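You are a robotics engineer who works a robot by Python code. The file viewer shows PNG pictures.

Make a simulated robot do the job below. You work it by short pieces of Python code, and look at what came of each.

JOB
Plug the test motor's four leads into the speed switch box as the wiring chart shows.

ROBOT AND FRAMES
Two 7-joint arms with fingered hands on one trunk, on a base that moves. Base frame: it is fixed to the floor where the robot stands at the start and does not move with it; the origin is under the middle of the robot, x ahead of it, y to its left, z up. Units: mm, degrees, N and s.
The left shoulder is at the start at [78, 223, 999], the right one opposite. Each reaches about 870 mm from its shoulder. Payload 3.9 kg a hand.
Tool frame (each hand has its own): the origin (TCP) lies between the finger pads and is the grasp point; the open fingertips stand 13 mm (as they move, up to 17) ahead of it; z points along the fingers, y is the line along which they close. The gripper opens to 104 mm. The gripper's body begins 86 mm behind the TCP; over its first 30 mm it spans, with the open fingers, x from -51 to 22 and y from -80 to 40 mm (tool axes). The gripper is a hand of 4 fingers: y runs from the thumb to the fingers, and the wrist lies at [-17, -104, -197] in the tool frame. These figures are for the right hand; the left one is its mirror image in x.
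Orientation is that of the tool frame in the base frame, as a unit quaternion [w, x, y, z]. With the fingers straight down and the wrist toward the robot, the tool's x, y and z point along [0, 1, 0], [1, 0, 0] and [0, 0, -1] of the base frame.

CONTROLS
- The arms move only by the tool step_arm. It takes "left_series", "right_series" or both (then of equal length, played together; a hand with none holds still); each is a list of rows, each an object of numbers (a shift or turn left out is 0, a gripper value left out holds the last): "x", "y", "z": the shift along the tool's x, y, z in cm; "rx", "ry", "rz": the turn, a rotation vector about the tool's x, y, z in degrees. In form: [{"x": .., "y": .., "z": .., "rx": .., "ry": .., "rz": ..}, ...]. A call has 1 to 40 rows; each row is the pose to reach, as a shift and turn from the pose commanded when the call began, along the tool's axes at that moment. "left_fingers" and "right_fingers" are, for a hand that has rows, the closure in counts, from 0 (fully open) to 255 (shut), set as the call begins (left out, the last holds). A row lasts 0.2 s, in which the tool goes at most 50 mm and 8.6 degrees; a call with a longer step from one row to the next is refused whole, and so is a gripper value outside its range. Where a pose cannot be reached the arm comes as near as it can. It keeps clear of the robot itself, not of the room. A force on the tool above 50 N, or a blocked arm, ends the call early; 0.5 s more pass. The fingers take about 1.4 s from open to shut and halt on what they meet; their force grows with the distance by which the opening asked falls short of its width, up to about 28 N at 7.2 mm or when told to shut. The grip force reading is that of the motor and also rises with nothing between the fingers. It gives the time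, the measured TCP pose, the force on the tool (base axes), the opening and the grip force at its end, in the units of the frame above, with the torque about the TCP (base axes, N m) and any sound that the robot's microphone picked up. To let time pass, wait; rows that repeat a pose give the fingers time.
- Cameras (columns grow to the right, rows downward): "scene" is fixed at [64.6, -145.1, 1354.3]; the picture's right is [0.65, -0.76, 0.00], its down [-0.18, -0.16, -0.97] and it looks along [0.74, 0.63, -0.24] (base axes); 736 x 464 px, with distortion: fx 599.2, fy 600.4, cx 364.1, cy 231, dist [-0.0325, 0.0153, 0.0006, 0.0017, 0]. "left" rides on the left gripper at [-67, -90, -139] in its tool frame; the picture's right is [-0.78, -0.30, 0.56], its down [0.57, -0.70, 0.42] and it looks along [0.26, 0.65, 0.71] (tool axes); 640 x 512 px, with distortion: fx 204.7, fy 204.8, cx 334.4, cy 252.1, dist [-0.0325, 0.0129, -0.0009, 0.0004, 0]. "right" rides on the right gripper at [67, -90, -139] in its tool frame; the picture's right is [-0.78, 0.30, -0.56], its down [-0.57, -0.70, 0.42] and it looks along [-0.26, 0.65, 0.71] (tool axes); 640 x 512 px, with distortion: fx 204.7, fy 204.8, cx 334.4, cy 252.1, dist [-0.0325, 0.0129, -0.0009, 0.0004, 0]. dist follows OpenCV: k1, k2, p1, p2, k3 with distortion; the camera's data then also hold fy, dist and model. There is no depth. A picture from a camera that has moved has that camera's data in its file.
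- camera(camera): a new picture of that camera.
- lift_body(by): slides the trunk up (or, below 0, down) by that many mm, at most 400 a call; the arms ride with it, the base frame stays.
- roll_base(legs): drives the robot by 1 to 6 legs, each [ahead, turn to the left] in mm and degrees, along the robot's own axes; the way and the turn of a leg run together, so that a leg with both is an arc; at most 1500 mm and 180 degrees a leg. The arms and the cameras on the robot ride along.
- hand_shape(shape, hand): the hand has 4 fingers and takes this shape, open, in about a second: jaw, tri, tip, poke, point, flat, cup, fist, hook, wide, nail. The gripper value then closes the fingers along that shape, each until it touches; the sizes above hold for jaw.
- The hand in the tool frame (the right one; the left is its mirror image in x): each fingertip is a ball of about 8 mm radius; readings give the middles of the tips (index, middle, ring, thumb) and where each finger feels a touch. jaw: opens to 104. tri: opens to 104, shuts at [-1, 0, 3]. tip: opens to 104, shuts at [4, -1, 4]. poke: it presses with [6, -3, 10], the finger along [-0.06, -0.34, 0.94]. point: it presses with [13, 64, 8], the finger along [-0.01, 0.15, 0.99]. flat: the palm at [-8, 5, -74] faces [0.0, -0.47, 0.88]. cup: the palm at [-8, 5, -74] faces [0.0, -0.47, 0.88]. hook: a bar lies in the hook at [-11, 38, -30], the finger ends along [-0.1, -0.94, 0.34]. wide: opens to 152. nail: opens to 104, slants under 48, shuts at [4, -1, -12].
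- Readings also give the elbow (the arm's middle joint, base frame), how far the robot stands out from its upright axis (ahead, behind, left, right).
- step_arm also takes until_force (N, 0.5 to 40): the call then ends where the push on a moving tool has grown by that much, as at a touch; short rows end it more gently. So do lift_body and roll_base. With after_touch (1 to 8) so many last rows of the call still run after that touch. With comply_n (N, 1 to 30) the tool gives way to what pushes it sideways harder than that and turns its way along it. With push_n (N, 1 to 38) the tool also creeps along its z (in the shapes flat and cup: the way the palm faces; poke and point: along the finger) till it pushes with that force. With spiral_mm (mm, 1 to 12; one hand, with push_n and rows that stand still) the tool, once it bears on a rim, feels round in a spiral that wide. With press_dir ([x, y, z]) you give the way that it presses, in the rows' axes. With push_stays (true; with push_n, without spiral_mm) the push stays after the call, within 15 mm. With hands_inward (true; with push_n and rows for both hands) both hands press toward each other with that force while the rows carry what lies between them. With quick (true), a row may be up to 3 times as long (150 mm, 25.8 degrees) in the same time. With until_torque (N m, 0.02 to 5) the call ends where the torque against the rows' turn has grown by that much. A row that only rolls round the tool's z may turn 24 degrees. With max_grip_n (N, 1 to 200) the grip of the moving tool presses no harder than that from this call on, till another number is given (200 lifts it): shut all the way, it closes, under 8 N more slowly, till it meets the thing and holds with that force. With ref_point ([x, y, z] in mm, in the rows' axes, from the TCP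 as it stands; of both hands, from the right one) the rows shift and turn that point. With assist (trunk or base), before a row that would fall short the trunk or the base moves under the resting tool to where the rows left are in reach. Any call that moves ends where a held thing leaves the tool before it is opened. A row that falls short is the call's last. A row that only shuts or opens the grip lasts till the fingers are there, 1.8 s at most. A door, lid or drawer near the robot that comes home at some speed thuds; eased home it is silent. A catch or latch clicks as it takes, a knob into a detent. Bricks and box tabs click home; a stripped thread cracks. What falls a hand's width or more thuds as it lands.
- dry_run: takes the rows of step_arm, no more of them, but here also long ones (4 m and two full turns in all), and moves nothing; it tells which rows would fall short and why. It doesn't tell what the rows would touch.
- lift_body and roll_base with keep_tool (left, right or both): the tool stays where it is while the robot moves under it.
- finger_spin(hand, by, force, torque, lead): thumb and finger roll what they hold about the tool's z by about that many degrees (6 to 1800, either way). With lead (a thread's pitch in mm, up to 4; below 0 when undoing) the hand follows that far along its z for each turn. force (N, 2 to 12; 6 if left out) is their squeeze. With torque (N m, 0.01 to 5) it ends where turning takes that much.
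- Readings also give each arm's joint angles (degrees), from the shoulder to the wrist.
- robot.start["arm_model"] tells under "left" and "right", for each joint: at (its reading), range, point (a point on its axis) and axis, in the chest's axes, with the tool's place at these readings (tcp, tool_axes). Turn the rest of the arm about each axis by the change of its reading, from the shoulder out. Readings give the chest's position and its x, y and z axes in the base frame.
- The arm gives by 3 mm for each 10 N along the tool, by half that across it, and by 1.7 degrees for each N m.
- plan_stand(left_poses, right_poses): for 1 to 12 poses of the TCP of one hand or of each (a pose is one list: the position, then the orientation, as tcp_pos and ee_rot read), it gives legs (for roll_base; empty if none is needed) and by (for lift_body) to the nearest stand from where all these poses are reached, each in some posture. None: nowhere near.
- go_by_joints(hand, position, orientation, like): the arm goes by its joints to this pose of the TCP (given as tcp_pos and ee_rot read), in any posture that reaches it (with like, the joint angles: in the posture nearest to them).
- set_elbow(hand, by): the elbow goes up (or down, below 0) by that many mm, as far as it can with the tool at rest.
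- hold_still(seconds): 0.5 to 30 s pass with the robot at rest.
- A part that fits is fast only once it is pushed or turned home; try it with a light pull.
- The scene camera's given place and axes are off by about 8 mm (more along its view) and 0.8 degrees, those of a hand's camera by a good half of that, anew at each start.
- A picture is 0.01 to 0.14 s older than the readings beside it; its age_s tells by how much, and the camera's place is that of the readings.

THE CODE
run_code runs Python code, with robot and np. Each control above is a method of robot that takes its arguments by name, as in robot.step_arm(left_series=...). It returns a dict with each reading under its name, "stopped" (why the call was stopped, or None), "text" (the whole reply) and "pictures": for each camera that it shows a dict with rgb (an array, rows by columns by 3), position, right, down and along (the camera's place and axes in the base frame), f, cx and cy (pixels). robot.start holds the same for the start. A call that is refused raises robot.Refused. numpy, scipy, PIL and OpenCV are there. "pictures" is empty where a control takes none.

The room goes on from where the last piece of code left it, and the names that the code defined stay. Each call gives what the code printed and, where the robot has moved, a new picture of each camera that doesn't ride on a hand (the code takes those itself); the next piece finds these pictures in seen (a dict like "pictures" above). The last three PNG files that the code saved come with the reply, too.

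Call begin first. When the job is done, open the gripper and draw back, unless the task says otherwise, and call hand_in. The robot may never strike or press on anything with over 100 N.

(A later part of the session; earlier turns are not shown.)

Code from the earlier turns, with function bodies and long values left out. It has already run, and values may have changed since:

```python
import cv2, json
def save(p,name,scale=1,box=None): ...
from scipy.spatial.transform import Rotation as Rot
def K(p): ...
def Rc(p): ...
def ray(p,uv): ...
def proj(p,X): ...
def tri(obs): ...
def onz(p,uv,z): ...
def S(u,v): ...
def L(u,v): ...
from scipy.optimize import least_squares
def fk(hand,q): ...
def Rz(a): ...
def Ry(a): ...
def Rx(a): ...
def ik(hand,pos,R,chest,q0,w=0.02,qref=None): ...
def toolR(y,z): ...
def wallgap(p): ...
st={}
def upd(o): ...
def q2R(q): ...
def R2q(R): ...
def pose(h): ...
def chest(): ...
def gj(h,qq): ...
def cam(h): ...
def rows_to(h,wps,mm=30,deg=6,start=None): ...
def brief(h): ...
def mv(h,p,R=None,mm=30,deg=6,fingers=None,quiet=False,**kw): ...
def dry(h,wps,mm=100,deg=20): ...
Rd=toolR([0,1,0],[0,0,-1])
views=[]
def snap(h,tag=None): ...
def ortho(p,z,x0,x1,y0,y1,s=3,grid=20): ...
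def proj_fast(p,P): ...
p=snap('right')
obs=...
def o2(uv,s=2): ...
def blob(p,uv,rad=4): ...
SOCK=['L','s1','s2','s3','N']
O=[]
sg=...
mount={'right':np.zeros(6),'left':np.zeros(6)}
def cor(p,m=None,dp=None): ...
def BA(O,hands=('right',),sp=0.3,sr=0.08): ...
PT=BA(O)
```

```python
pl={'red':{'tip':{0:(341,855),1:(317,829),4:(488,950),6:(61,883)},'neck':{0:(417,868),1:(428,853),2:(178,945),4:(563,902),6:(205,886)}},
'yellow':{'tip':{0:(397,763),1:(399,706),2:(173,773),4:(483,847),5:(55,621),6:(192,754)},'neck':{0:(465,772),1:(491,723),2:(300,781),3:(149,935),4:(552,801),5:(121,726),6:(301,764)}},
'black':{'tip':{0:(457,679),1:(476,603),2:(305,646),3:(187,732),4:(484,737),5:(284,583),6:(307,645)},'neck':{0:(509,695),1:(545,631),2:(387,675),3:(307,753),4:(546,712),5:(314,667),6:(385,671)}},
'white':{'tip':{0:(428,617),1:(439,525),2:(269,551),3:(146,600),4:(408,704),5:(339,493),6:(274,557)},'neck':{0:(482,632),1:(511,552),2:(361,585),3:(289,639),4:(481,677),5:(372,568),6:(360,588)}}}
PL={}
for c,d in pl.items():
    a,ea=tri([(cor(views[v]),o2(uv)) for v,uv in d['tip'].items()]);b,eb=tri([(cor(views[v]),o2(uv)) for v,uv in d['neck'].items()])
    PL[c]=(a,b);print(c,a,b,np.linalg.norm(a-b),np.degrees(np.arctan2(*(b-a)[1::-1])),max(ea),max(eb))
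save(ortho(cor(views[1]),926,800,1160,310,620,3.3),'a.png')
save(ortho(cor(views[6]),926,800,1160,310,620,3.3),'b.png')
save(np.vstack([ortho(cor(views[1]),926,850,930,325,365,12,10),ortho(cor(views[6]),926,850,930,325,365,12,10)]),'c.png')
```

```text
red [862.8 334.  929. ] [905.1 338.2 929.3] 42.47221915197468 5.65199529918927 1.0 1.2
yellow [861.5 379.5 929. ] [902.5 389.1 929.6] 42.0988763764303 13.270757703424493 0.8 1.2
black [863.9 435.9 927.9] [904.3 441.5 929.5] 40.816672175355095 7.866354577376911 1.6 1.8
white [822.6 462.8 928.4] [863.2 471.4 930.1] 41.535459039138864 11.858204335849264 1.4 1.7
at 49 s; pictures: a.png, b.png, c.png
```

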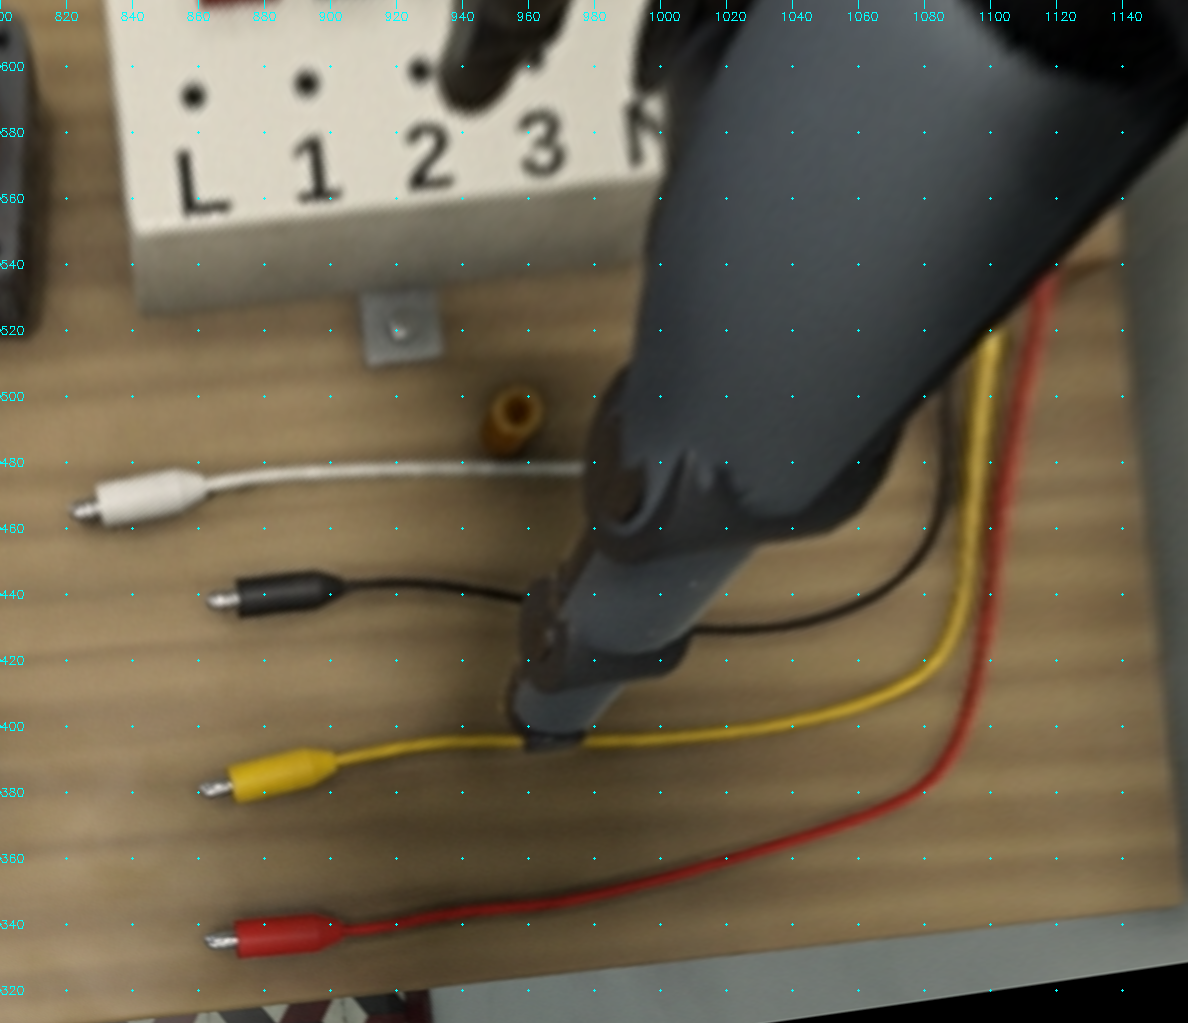

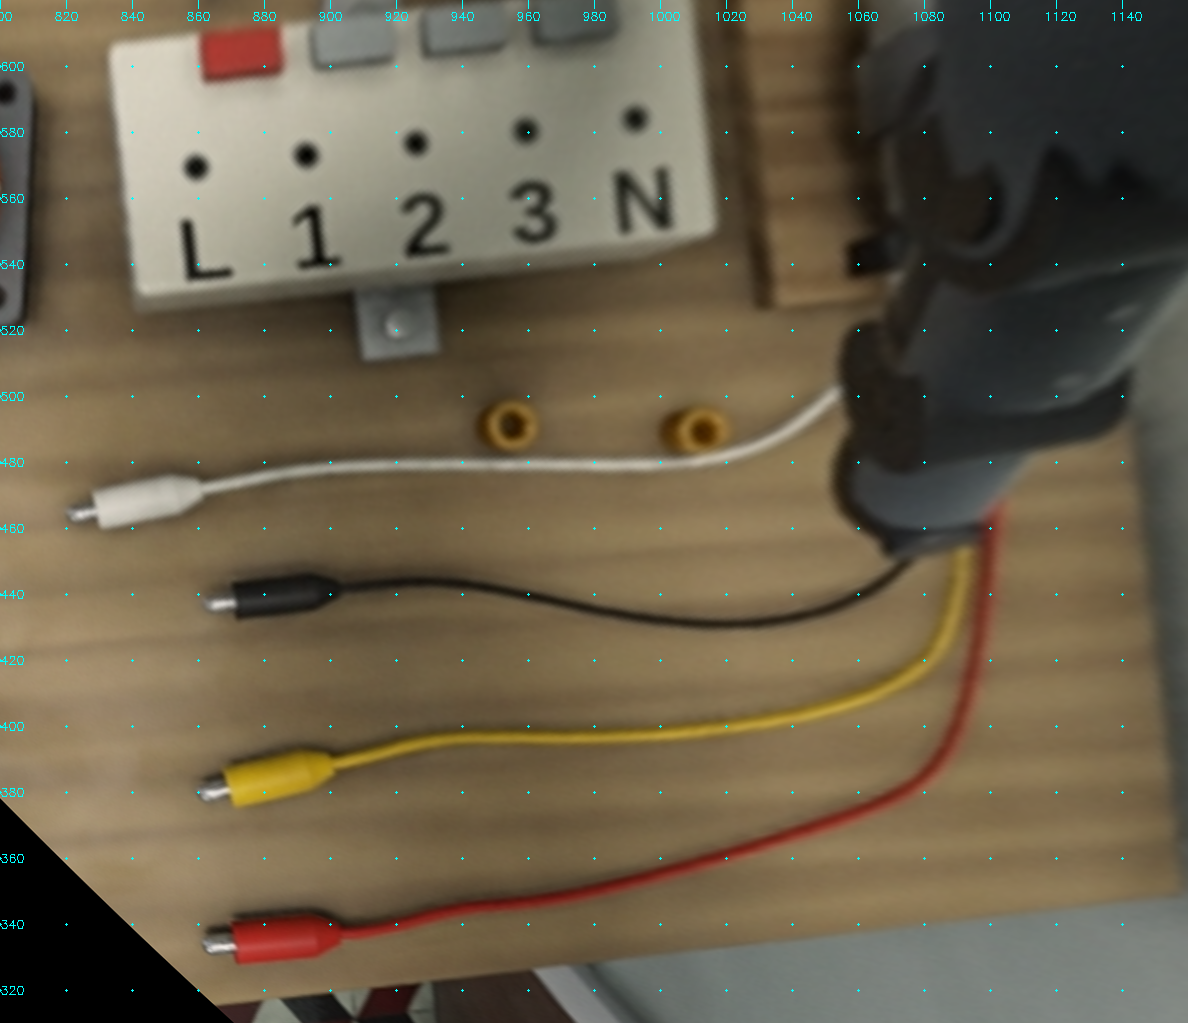

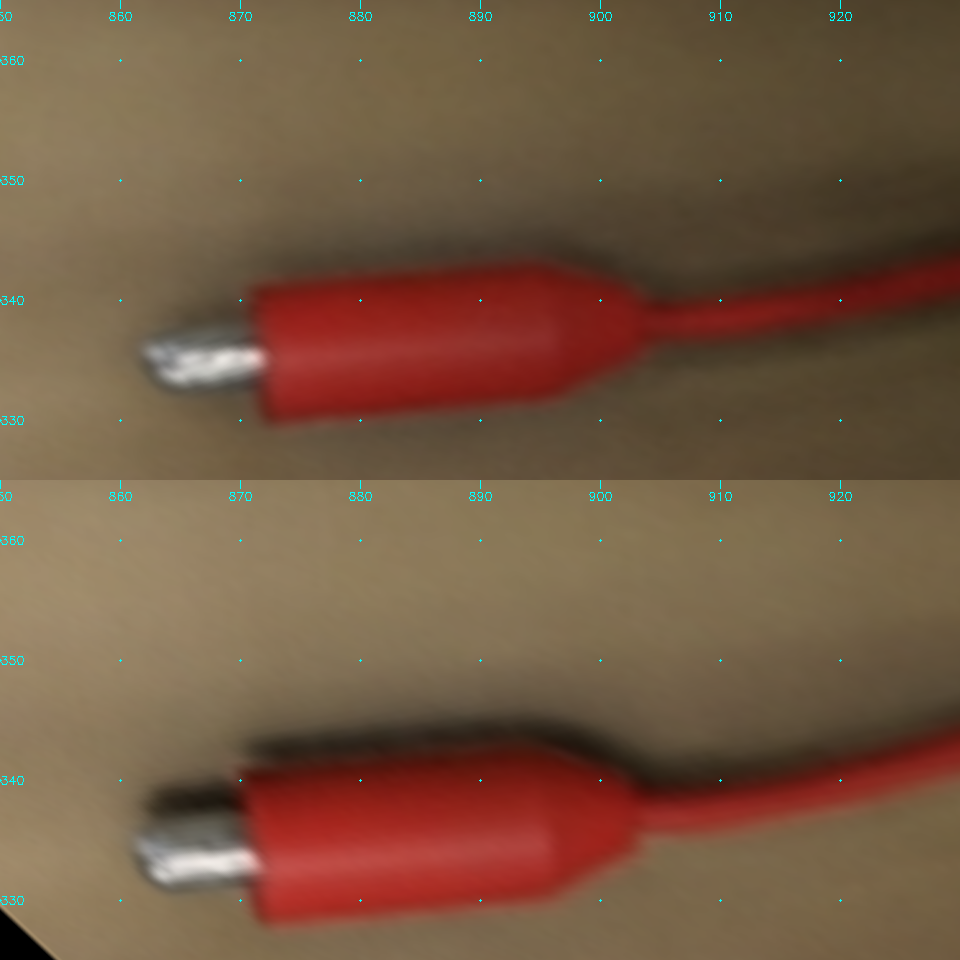

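```python
mv('right',[880,420,1100],Rd)
def fing(h,c,n=1,**kw):
    return upd(robot.step_arm(**{h+'_series':[{}]*n,h+'_fingers':int(c)},**kw))
Z={'x':0}
def fing(h,c,n=1,**kw):
    return upd(robot.step_arm(**{h+'_series':[{'x':0}]*n,h+'_fingers':int(c)},**kw))
ims=[]
for sh in ['tip','tri','nail']:
    upd(robot.hand_shape(shape=sh,hand='right'))
    for c in [140,170,190,210,227,255]:
        fing('right',c);print(sh,c,st['right_finger_gap'],st['right_grip_force'],st['right_fingertips'])
        if c in(190,227):
            p=cam('right');ims.append(cv2.resize(p['rgb'][200:380,270:430],None,fx=3,fy=3,interpolation=cv2.INTER_CUBIC))
save(np.vstack([np.hstack(ims[0::2]),np.hstack(ims[1::2])]),'a.png')
```

```text
right stop: None pos [879.6, 420.8, 1098.2] F [0.9, -0.6, -0.3] gap 98.0 grip 0.1 q [13.3, 41.8, -17.8, 114.7, 26.6, -76.8, 32.5] elb [1007.5, 1.0, 1188.3]
tip 140 46.7 0.0 [[8.8, 30.3, 3.8], [-10.2, -2.5, -46.6], [-30.2, -6.7, -53.8], [0.4, -32.4, 3.6]]
tip 170 34.1 0.1 [[9.2, 23.1, 4.3], [-10.2, -2.5, -46.6], [-30.2, -6.7, -53.8], [1.3, -23.4, 1.9]]
tip 190 25.7 0.0 [[8.3, 19.7, 4.6], [-11.1, -3.4, -44.8], [-29.3, -6.7, -53.6], [0.0, -20.5, 2.9]]
tip 210 20.2 0.0 [[7.6, 14.6, 3.2], [-10.4, -2.8, -46.6], [-29.8, -7.1, -53.6], [0.5, -17.3, 1.7]]
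tip 227 9.7 0.0 [[7.4, 8.0, 3.2], [-11.2, -3.2, -47.0], [-29.7, -6.9, -54.8], [-0.3, -10.3, 2.5]]
tip 255 0.1 27.9 [[7.3, 2.7, 3.7], [-11.2, -3.2, -47.0], [-29.8, -7.3, -56.7], [-0.3, -4.8, 1.7]]
tri 140 44.6 0.1 [[8.7, 28.5, 2.8], [-10.4, 29.8, 3.8], [-30.3, -6.5, -54.6], [0.8, -29.5, 2.0]]
tri 170 33.9 0.1 [[9.9, 24.7, 3.8], [-10.9, 23.8, 4.4], [-30.3, -6.5, -54.6], [0.6, -23.7, 1.8]]
tri 190 24.3 0.0 [[9.0, 19.8, 4.6], [-11.3, 20.2, 3.6], [-30.3, -6.5, -54.6], [1.0, -19.8, 3.1]]
tri 210 18.5 0.0 [[8.0, 15.4, 3.9], [-11.0, 16.1, 2.7], [-29.8, -7.4, -54.7], [-0.8, -15.0, 1.0]]
tri 227 11.4 0.1 [[7.2, 10.2, 2.8], [-11.1, 11.1, 1.9], [-29.8, -7.4, -54.7], [1.2, -7.3, 1.2]]
tri 255 0.0 28.7 [[7.5, 4.0, 3.7], [-10.8, 2.1, 2.5], [-30.5, -7.1, -55.9], [-0.5, -3.4, 2.4]]
nail 140 42.5 0.0 [[9.4, 28.4, -10.8], [-10.8, -4.3, -46.7], [-30.4, -7.1, -55.3], [0.9, -29.1, -13.0]]
nail 170 34.0 0.1 [[8.8, 23.7, -12.3], [-11.9, -2.8, -45.5], [-30.4, -7.5, -53.9], [-0.1, -26.0, -12.9]]
nail 190 26.6 0.1 [[8.8, 19.7, -11.2], [-11.9, -2.8, -45.5], [-30.4, -7.5, -53.9], [-0.2, -21.9, -13.1]]
nail 210 18.4 0.0 [[8.9, 15.9, -12.1], [-11.9, -2.8, -45.5], [-29.7, -6.9, -55.1], [-0.4, -17.8, -12.6]]
nail 227 9.6 0.1 [[8.0, 11.9, -12.3], [-11.9, -2.8, -45.5], [-30.2, -6.5, -54.1], [0.3, -14.0, -12.1]]
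nail 255 0.1 27.6 [[6.9, 1.6, -13.0], [-10.3, -3.1, -47.9], [-30.4, -7.4, -56.3], [-0.7, -4.3, -14.0]]
at 74 s; pictures: scene, a.png
```

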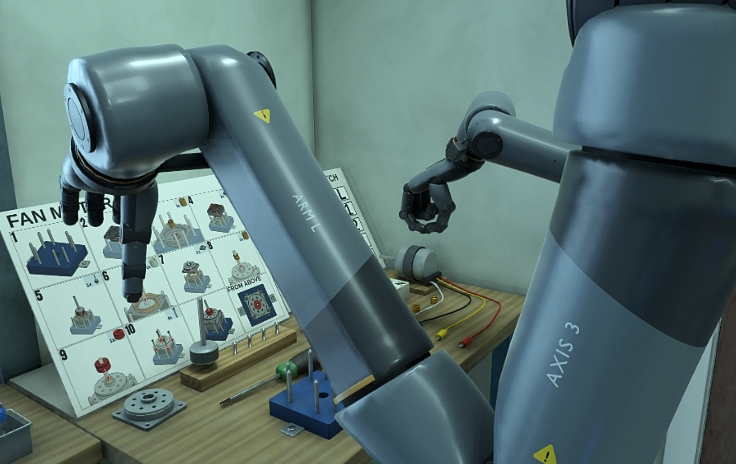

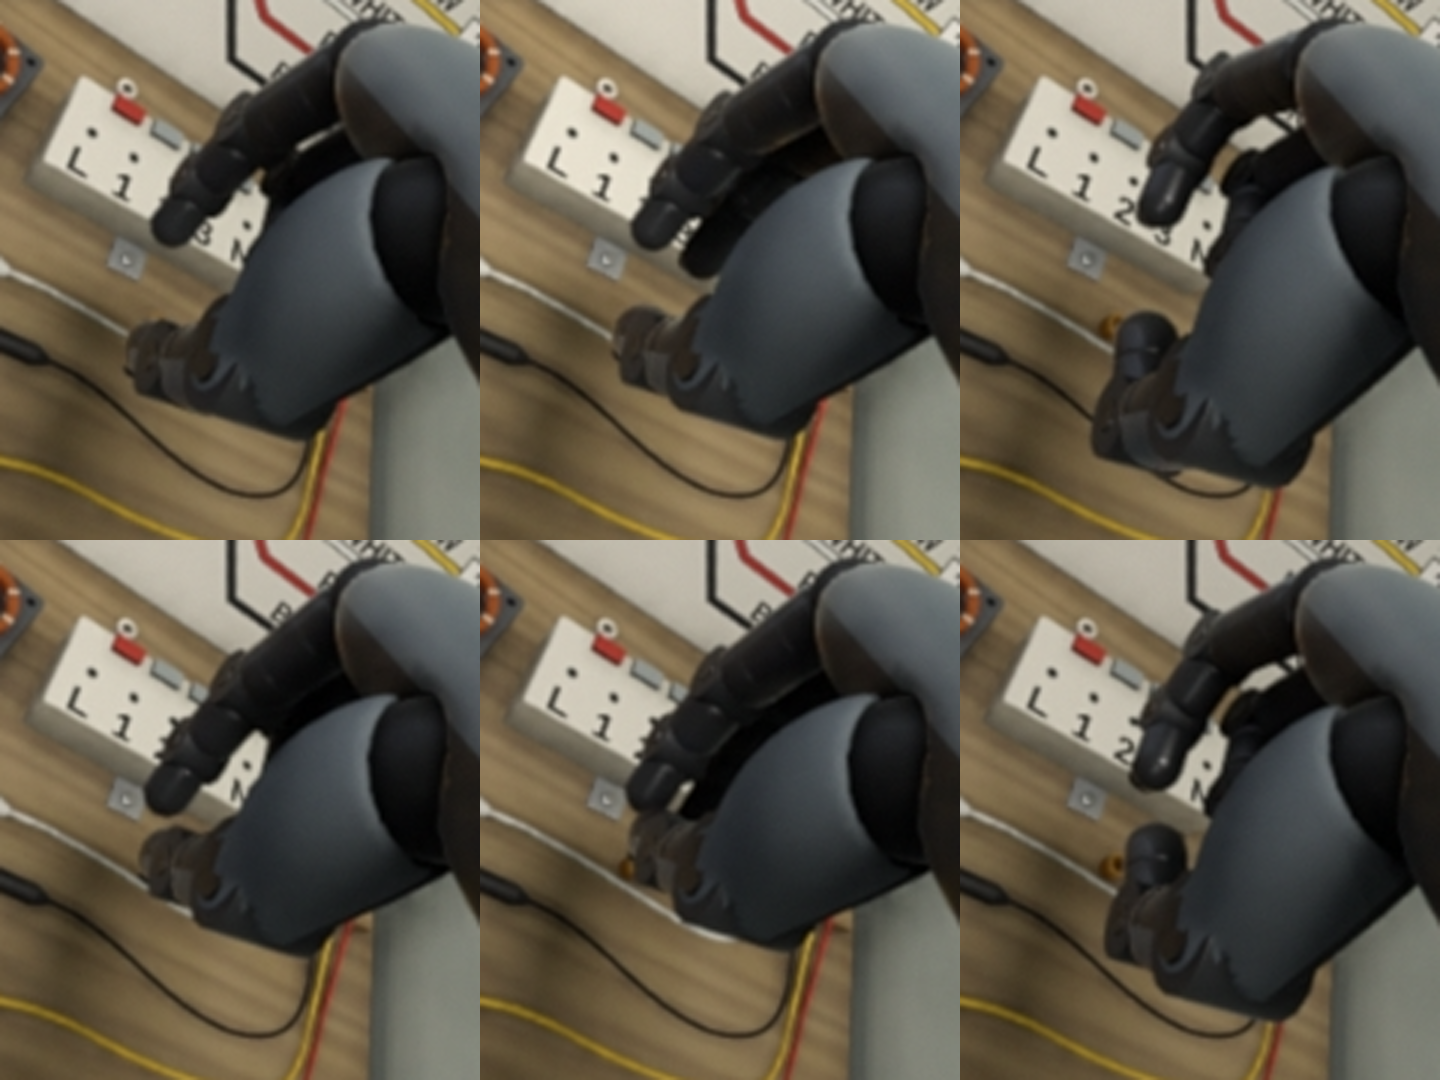

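```python
CAMT={'left':np.array([-67,-90,-139.]),'right':np.array([67,-90,-139.])}
def lookL(cp,tg,roll=0,d=(-0.23,0.46,0.86)):
    d=np.array(d,float);d/=np.linalg.norm(d);w=np.array(tg,float)-cp;w/=np.linalg.norm(w)
    yt=np.array([0,1.,0]);yt-=d*(d@yt);yt/=np.linalg.norm(yt)
    up=np.array([0,0,1.]);up-=w*(w@up);up/=np.linalg.norm(up)
    up=Rot.from_rotvec(w*np.radians(roll)).apply(up)
    R=np.array([w,up,np.cross(w,up)]).T@np.array([d,yt,np.cross(d,yt)])
    return np.array(cp,float)-R@CAMT['left'],R
ch=chest()
for roll in [-90,-60,-30,0,30]:
    p,R=lookL(np.array([600,330,1190.]),[830,380,1160],roll)
    q,e,P,mg=ik('left',p,R,ch,st['left_joint angles'])
    print(roll,p,q,round(e,1),P[3],P[5],round(mg))
for yaw in [60,80,100]:
    q,e,P,mg=ik('right',[830,380,1140],Rz(yaw)@Rd,ch,st['right_joint angles']);print(yaw,q,round(e,1),P[3],P[5],round(mg))
```

```text
-90 [ 722.8  383.6 1071.8] [  8.2 -23.   -3.4  94.3  40.5 -68.5  12.7] 0.0 [ 498.   -16.1 1136.8] [ 514.1  334.5 1133.9] 0
-60 [ 716.1  430.  1098.2] [ 15.3 -21.7   0.6  91.5  46.  -63.4 -15.9] 0.0 [ 493.7   13.5 1142.9] [ 510.2  364.3 1154. ] 1
-30 [ 716.1  457.9 1144.3] [ 19.2 -17.9  -0.7  92.9  54.6 -59.5 -42.1] 0.0 [ 478.9   32.9 1143.8] [ 510.9  380.7 1186.2] 5
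0 [ 722.6  459.7 1197.7] [ 20.2 -16.2  -2.8  97.7  61.9 -59.8 -68.4] 0.0 [ 472.4   38.7 1143.7] [ 515.9  379.3 1222. ] 7
30 [ 734.1  434.9 1244.1] [ 18.3 -15.2  -6.7 104.8  67.3 -62.9 -94.4] 0.0 [ 468.1   31.1 1139.1] [ 523.9  360.4 1251.8] 8
60 [ 18.7  42.4  -7.4 114.5  69.6 -86.4 -26.4] 0.0 [1013.2   27.1 1202.9] [ 928.9  342.2 1336.5] 29
80 [ 24.7  39.7  -6.7 106.1  78.5 -96.2 -45.7] 0.1 [ 999.7   56.  1208.1] [ 935.9  378.3 1336.5] 19
100 [  31.8   40.6  -10.7   97.5   86.9 -104.1  -62.6] 0.1 [ 996.4   85.2 1228.7] [ 930.1  414.6 1336.5] 11
at 74 s; pictures: none, as the robot has not moved
```

```python
upd(robot.hand_shape(shape='fist',hand='left'))
upd(robot.hand_shape(shape='tip',hand='right'));fing('right',215)
mv('right',[880,400,1130],Rz(75)@Rd)
p,R=lookL(np.array([610,340,1190.]),[870,390,1160],-30)
dry('left',[(p,R)])
upd(robot.set_elbow(hand='left',by=60))
mv('left',p,R)
upd(robot.hold_still(seconds=0.5))
pL=snap('left');save(pL,'a.png',2);print(st['left_fingertips'],st['right_fingertips'])
```

```text
right stop: None pos [880.8, 397.5, 1131.7] F [-0.2, 0.7, 0.3] gap 15.1 grip 0.1 q [26.1, 52.2, -11.7, 99.7, 87.7, -86.2, -48.5] elb [1039.4, 48.9, 1252.6]
every row is in reach
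left fingertips at the last pose, as now bent (base frame): [[688.0, 447.0, 1179.0], [678.0, 461.0, 1172.0], [665.0, 475.0, 1166.0], [732.0, 453.0, 1176.0]]
left stop: None pos [734.9, 468.3, 1147.1] F [-0.1, 0.1, 0.4] gap 0.1 grip 0.1 q [29.7, 15.5, -30.7, 90.3, 80.6, -29.2, -28.1] elb [333.5, 98.9, 1164.0]
[[-7.4, -5.5, -54.4], [11.2, -7.0, -56.2], [29.7, -9.7, -60.7], [-20.7, 15.5, -18.0]] [[8.5, 15.2, 4.4], [-10.4, -3.6, -46.4], [-29.5, -6.4, -54.0], [0.6, -17.0, 3.3]]
at 88 s; pictures: scene, a.png
```

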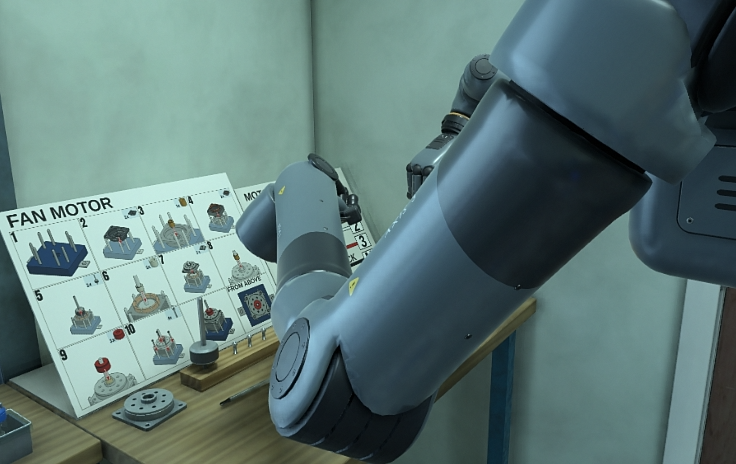

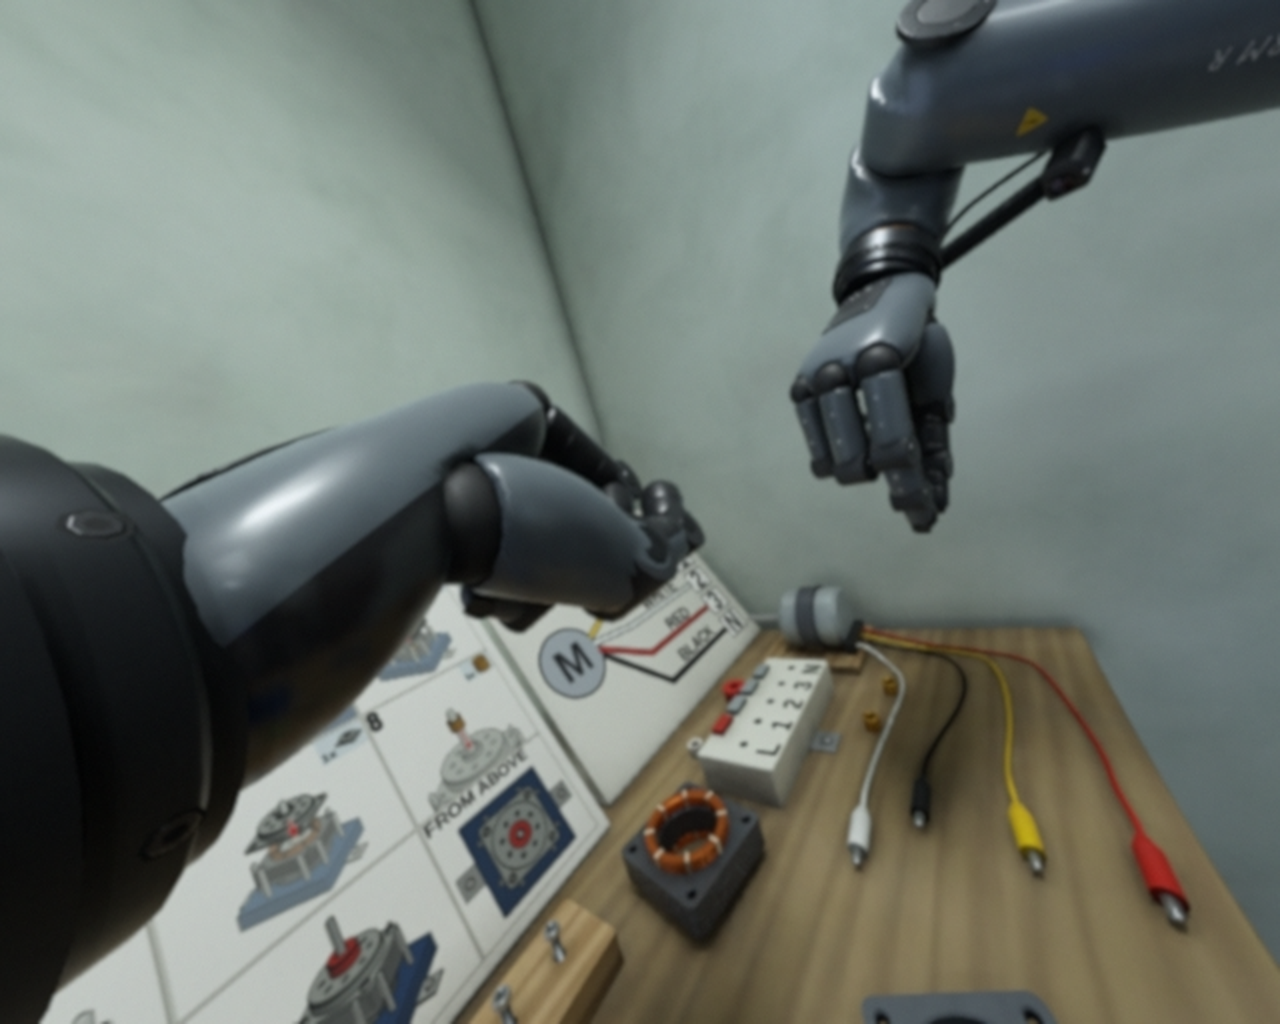

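```python
def plane_view(p,o,ex,ey,a0,a1,b0,b1,s=5,grid=10):
    xs=np.arange(a0,a1,1/s);ys=np.arange(b0,b1,1/s);X,Y=np.meshgrid(xs,ys)
    P=o+X.reshape(-1,1)*ex+Y.reshape(-1,1)*ey
    uv=proj_fast(p,P).reshape(X.shape+(2,)).astype(np.float32)
    im=cv2.remap(p['rgb'],uv[...,0],uv[...,1],cv2.INTER_CUBIC)
    if grid:
        for x in np.arange(np.ceil(a0/grid)*grid,a1,grid):
            u=int(round((x-a0)*s));cv2.putText(im,str(int(x)),(u-10,12),0,0.35,(0,255,255),1)
            for y in np.arange(np.ceil(b0/grid)*grid,b1,grid):
                v=int(round((y-b0)*s));cv2.circle(im,(u,v),1 if (x or y) else 3,(0,255,255),-1)
        for y in np.arange(np.ceil(b0/grid)*grid,b1,grid):
            v=int(round((y-b0)*s));cv2.putText(im,str(int(y)),(0,v+4),0,0.35,(0,255,255),1)
    return im
def settle(t=0.5): return upd(robot.hold_still(seconds=t))
p,R=lookL(np.array([660,380,1135.]),[880,400,1135],-30)
mv('left',p,R);settle()
pL1=snap('left');pr,Rr=pose('right')
im1=plane_view(cor(pL1),pr,Rr@Rz(-16.5)[:,0],Rr[:,2],-80,110,-130,30)
mv('right',[880,400,1130],Rz(-10)@Rd);settle()
pL2=snap('left');pr,Rr=pose('right')
im2=plane_view(cor(pL2),pr,-Rr[:,1],Rr[:,2],-80,110,-130,30)
save(im1,'a.png');save(im2,'b.png');save(pL2,'c.png',2)
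```

```text
left stop: None pos [796.0, 492.7, 1104.7] F [-0.4, -0.9, -0.8] gap 0.1 grip 0.1 q [40.9, -0.4, -18.4, 56.0, 107.5, -40.9, -67.9] elb [422.0, 134.7, 1193.2]
right stop: None pos [878.9, 399.2, 1131.6] F [-0.4, 0.3, -0.5] gap 15.1 grip 0.0 q [13.6, 44.6, -18.6, 121.4, 23.5, -85.5, 45.7] elb [1019.4, 2.2, 1198.2]
at 94 s; pictures: scene, a.png, b.png, c.png
```

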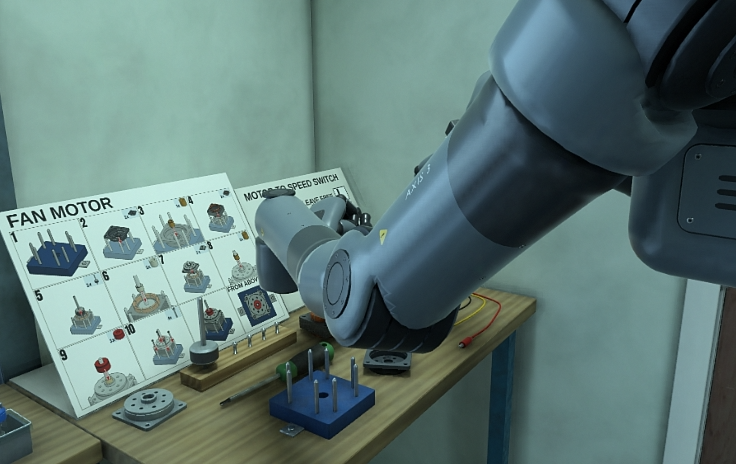

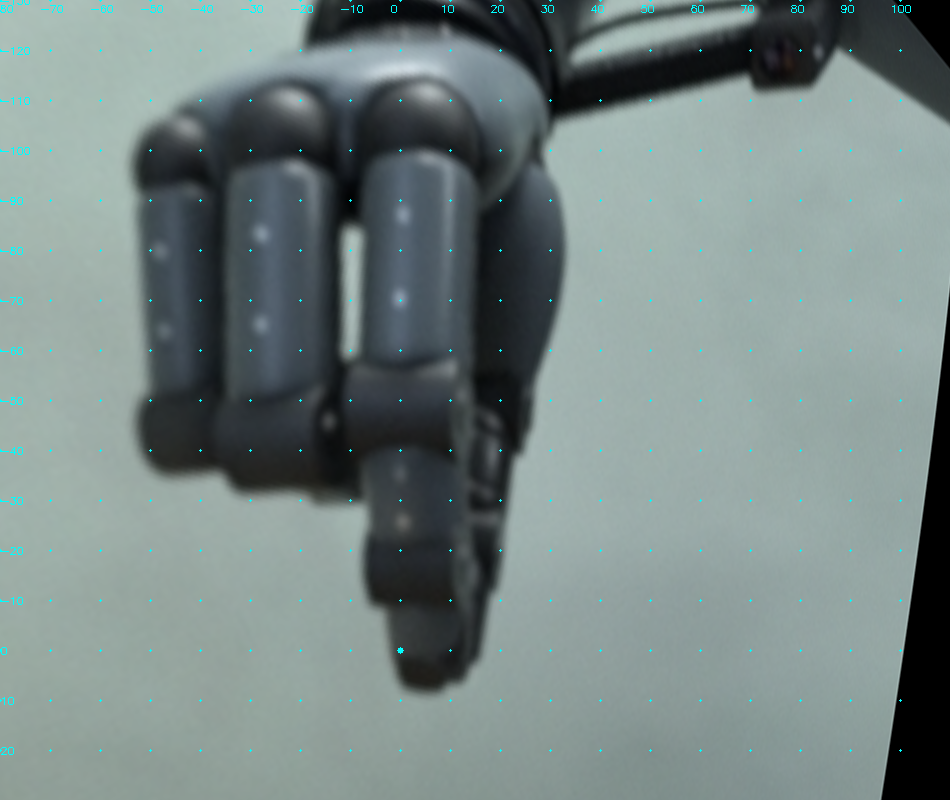

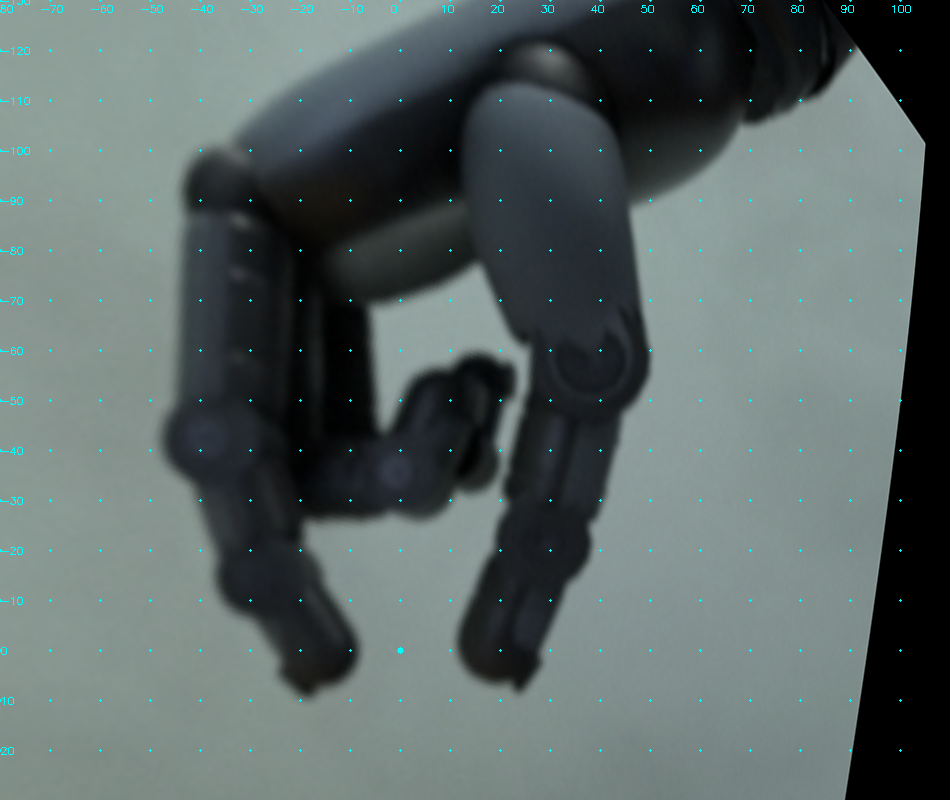

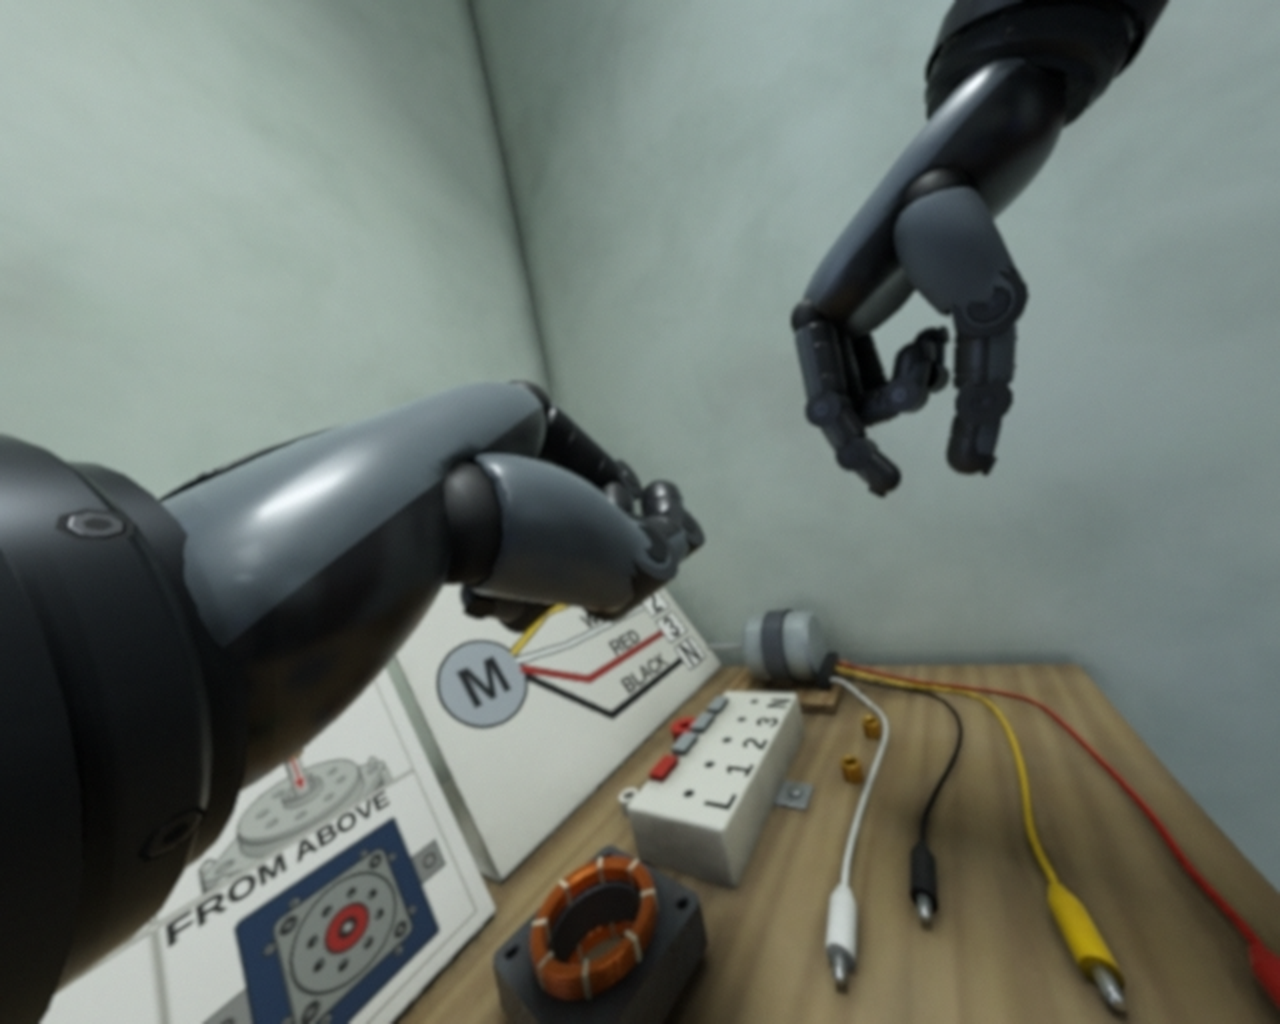

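```python
upd(robot.hand_shape(shape='nail',hand='right'));fing('right',215);settle()
pL3=snap('left');pr,Rr=pose('right')
print(st['right_fingertips'])
save(np.hstack([plane_view(cor(pL2),pr,-Rr[:,1],Rr[:,2],-45,45,-50,20,8),plane_view(cor(pL3),pr,-Rr[:,1],Rr[:,2],-45,45,-50,20,8)]),'a.png')
print(len(views))
ol={7:dict(L=(744,745),s1=(757,720),s2=(769,700),s3=(780,684),N=(789,671),dot=(520,834),cc=(608,803),tc=(1083,629)),
9:dict(L=(689,793),s1=(709,764),s2=(727,740),s3=(742,719),N=(754,702),dot=(347,928),cc=(497,879),tc=(1073,665))}
for vi,d in ol.items():
    for n,uv in d.items(): print(vi,n,o2(uv),proj_fast(views[vi],PT[n])[0],blob(views[vi],o2(uv),3) if n in SOCK else '')
```

```text
[[9.3, 15.5, -11.9], [-10.4, -3.6, -46.4], [-29.5, -6.4, -54.0], [-0.1, -17.6, -13.0]]
11
7 L [371.8 372.2] [374.  370.6] [371.4 371.7]
7 s1 [378.2 359.8] [380.6 359.5] [378.5 360.1]
7 s2 [384.2 349.8] [386.4 349.7] [384.7 350.2]
7 s3 [389.8 341.8] [391.6 341. ] [390.3 341.3]
7 N [394.2 335.2] [396.2 333.2] [395.2 333.4]
7 dot [259.8 416.8] [264.5 415.8] 
7 cc [303.8 401.2] [307.4 401. ] 
7 tc [541.2 314.2] [536.  313.1] 
9 L [344.2 396.2] [346.9 395.9] [343.9 396.3]
9 s1 [354.2 381.8] [356.5 381.7] [354.3 381.8]
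9 s2 [363.2 369.8] [364.6 369.8] [363.  369.6]
9 s3 [370.8 359.2] [371.4 359.6] [370.4 359.2]
9 N [376.8 350.8] [377.4 350.8] [376.7 350.3]
9 dot [173.2 463.8] [181.  462.8] 
9 cc [248.2 439.2] [254.9 438.7] 
9 tc [536.2 332.2] [534.4 332.8]
at 98 s; pictures: scene, a.png
```

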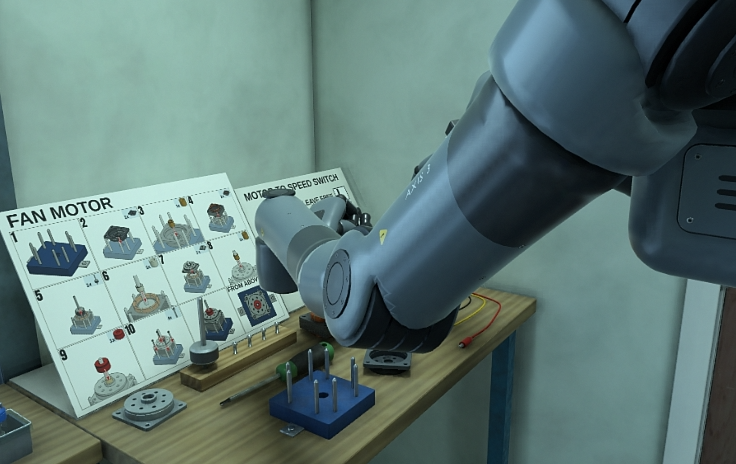

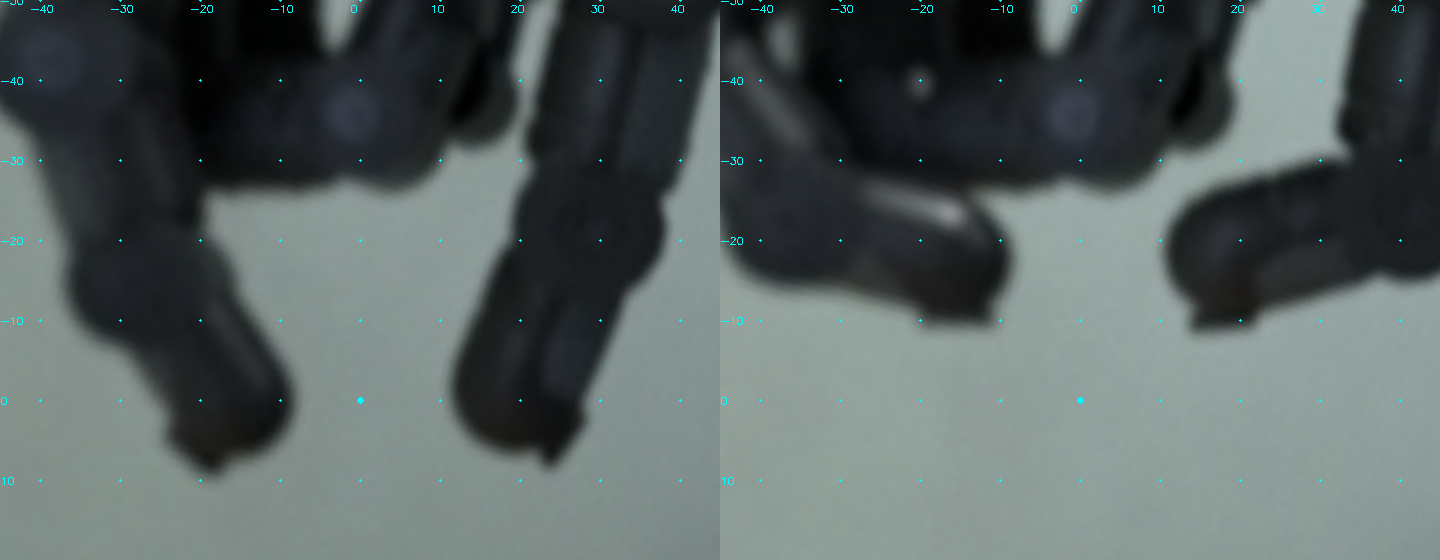

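```python
ol[7].update(dict(A=(693,894),B=(633,849),C=(688,792),D=(746,818)))
ol[7].pop('C');ol[9].update(dict(D=(682,903)))
for vi,d in ol.items():
    for n,uv in d.items():
        uv=o2(uv)
        if n in SOCK and not(vi==7 and n=='N'): uv=blob(views[vi],uv,3);sg=0.3
        elif n in SOCK: continue
        else: sg=0.7
        O.append((vi,n,uv,sg))
PT=BA(O,('right','left'),sp=0.6,sr=0.1)
for k,v in PT.items(): print(k,v)
for o_ in O:
    if o_[0]>=7: print(o_[0],o_[1],o_[2]-proj_fast(cor(views[o_[0]]),PT[o_[1]])[0])
```

```text
right [1.06, -1.74, -6.04, -0.47, -0.52, 0.38] [1.43, 1.15, 1.73, 0.17, 0.22, 0.27]
left [-0.02, -0.49, 7.01, -0.1, -0.01, -0.21] [2.01, 2.01, 2.4, 0.27, 0.26, 0.3]
rms 0.7055446093493467
[[-0.2, 0.37, 0.04, 0.0, 0.03, -0.02], [-0.07, -0.65, 0.09, -0.03, -0.04, 0.02], [-0.13, 0.1, -0.29, 0.07, 0.13, 0.02], [-0.41, -0.05, -0.63, -0.03, -0.01, -0.01], [0.11, 0.06, 0.13, 0.0, -0.02, 0.01], [-0.05, 0.61, 1.87, 0.03, -0.01, 0.0], [1.37, -0.72, -0.04, -0.01, -0.04, -0.03], [0.63, -0.28, 0.22, -0.02, -0.08, 0.0], [-0.37, 0.34, -0.35, 0.02, 0.07, 0.01]]
A [744.9 529.1 949.7]
B [748.3 585.8 950.8]
C [805.9 582.7 949.3]
D [801.8 525.6 950.2]
L [857.6 559.4 957.7]
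N [977.1 572.  957.3]
cc [782.1 666.1 925.6]
dot [707.2 662.8 965.7]
h1 [750.6 429.1 940. ]
h2 [782.1 381.6 939.7]
s1 [887.4 562.6 957.6]
s2 [917.4 565.7 957.4]
s3 [947.1 568.8 957.4]
sd [681.8 473.8 948.6]
tc [1168.9  342.9  917.7]
7 L [-0.6  0.7]
7 s1 [-0.5  0.5]
7 s2 [-0.4  0.5]
7 s3 [-0.3  0.4]
7 dot [-0.3  0.8]
7 cc [-0.5  0. ]
7 tc [2.5 1.1]
7 A [-0.5  0.6]
7 B [-0.4  1.1]
7 D [-0.7  0.2]
9 L [ 0.4 -0.6]
9 s1 [ 0.4 -0.4]
9 s2 [ 0.5 -0.5]
9 s3 [ 0.6 -0.5]
9 N [ 0.6 -0.5]
9 dot [ 0.9 -0.5]
9 cc [-1.4 -0.4]
9 tc [-1.  -0.9]
9 D [ 0.2 -0.7]
at 98 s; pictures: none, as the robot has not moved
```

```python
for c,d in pl.items():
    a,ea=tri([(cor(views[v]),o2(uv)) for v,uv in d['tip'].items()]);b,eb=tri([(cor(views[v]),o2(uv)) for v,uv in d['neck'].items()])
    PL[c]=(a,b);print(c,a,b,np.linalg.norm(a-b),np.degrees(np.arctan2(*(b-a)[1::-1])),max(ea),max(eb))
def unit(v): v=np.array(v,float);return v/np.linalg.norm(v)
PC=np.array([3.9,-0.7,3.0]);PA=unit([7.4,26.5,1.5])
Fp=toolR(PA,np.array([0,0,1.])-PA*PA[2])
TH=33
def Gof(th): 
    t=np.radians(th);return Fp@np.array([[np.cos(t),0,np.sin(t)],[0,1,0],[-np.sin(t),0,np.cos(t)]]).T
G=Gof(TH)
def pickpose(c,h,along=26,th=None):
    a,b=PL[c];e1=a-b;e1[2]=0;e1=unit(e1);e3=np.array([0,0,-1.]);W=np.array([e1,np.cross(e3,e1),e3]).T
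    R=W@Gof(th or TH).T;pt=a-e1*along;pt[2]=h
    return pt-R@PC,R
p,R=lookL(np.array([620,360,1120.]),[880,440,980],-30)
print(p,ik('left',p,R,chest(),st['left_joint angles'])[2][[3,5]])
mv('left',p,R)
upd(robot.hand_shape(shape='tip',hand='right'));fing('right',200)
p,R=pickpose('black',1000);print(p,R)
mv('right',p,R)
p,R=pickpose('black',955)
mv('right',p,R,mm=15);settle();brief('right')
pR=snap('right');pL=snap('left');save(pR,'a.png',2);save(pL,'b.png',2)
```

```text
red [861.3 333.2 928. ] [903.8 337.3 928.4] 42.64559462485115 5.432723477655883 1.2 1.2
yellow [860.2 379.  928.1] [901.5 388.4 928.3] 42.37468484043204 12.903032172328444 0.8 1.3
black [862.9 435.7 926.8] [903.6 441.1 928.3] 41.04567678597298 7.518258820937833 1.8 1.8
white [821.5 463.  927.3] [862.4 471.4 929. ] 41.74603428603413 11.511820888851108 1.5 1.8
[ 701.9  490.1 1029. ] [[ 410.    73.8 1147.1]
 [ 530.1  404.  1142.5]]
left stop: None pos [699.1, 490.8, 1031.5] F [-0.6, 0.2, 0.1] gap 0.1 grip 0.0 q [35.5, 20.1, -46.2, 79.7, 55.9, -24.4, -3.6] elb [324.3, 119.1, 1186.7]
[ 893.7  439.2 1000.3] [[-0.8  0.1 -0.5]
 [ 0.2  1.  -0. ]
 [ 0.5 -0.1 -0.8]]
right stop: None pos [897.1, 437.1, 1000.4] F [-0.1, -0.4, -0.5] gap 21.6 grip 0.1 q [8.8, 35.9, -8.2, 94.2, 54.1, -56.7, 26.4] elb [991.9, -16.7, 1168.0]
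right stop: None pos [891.4, 440.2, 952.5] F [-0.2, -0.5, 0.2] gap 21.6 grip 0.1 q [10.1, 33.4, -10.8, 86.7, 54.4, -52.1, 21.7] elb [978.9, -9.8, 1161.1]
right stop: None pos [891.7, 440.0, 952.3] F [-0.2, 0.2, -0.4] gap 21.6 grip 0.1 q [10.0, 33.4, -10.8, 86.7, 54.3, -52.1, 21.7] elb [978.5, -10.7, 1162.7]
at 106 s; pictures: scene, a.png, b.png
```

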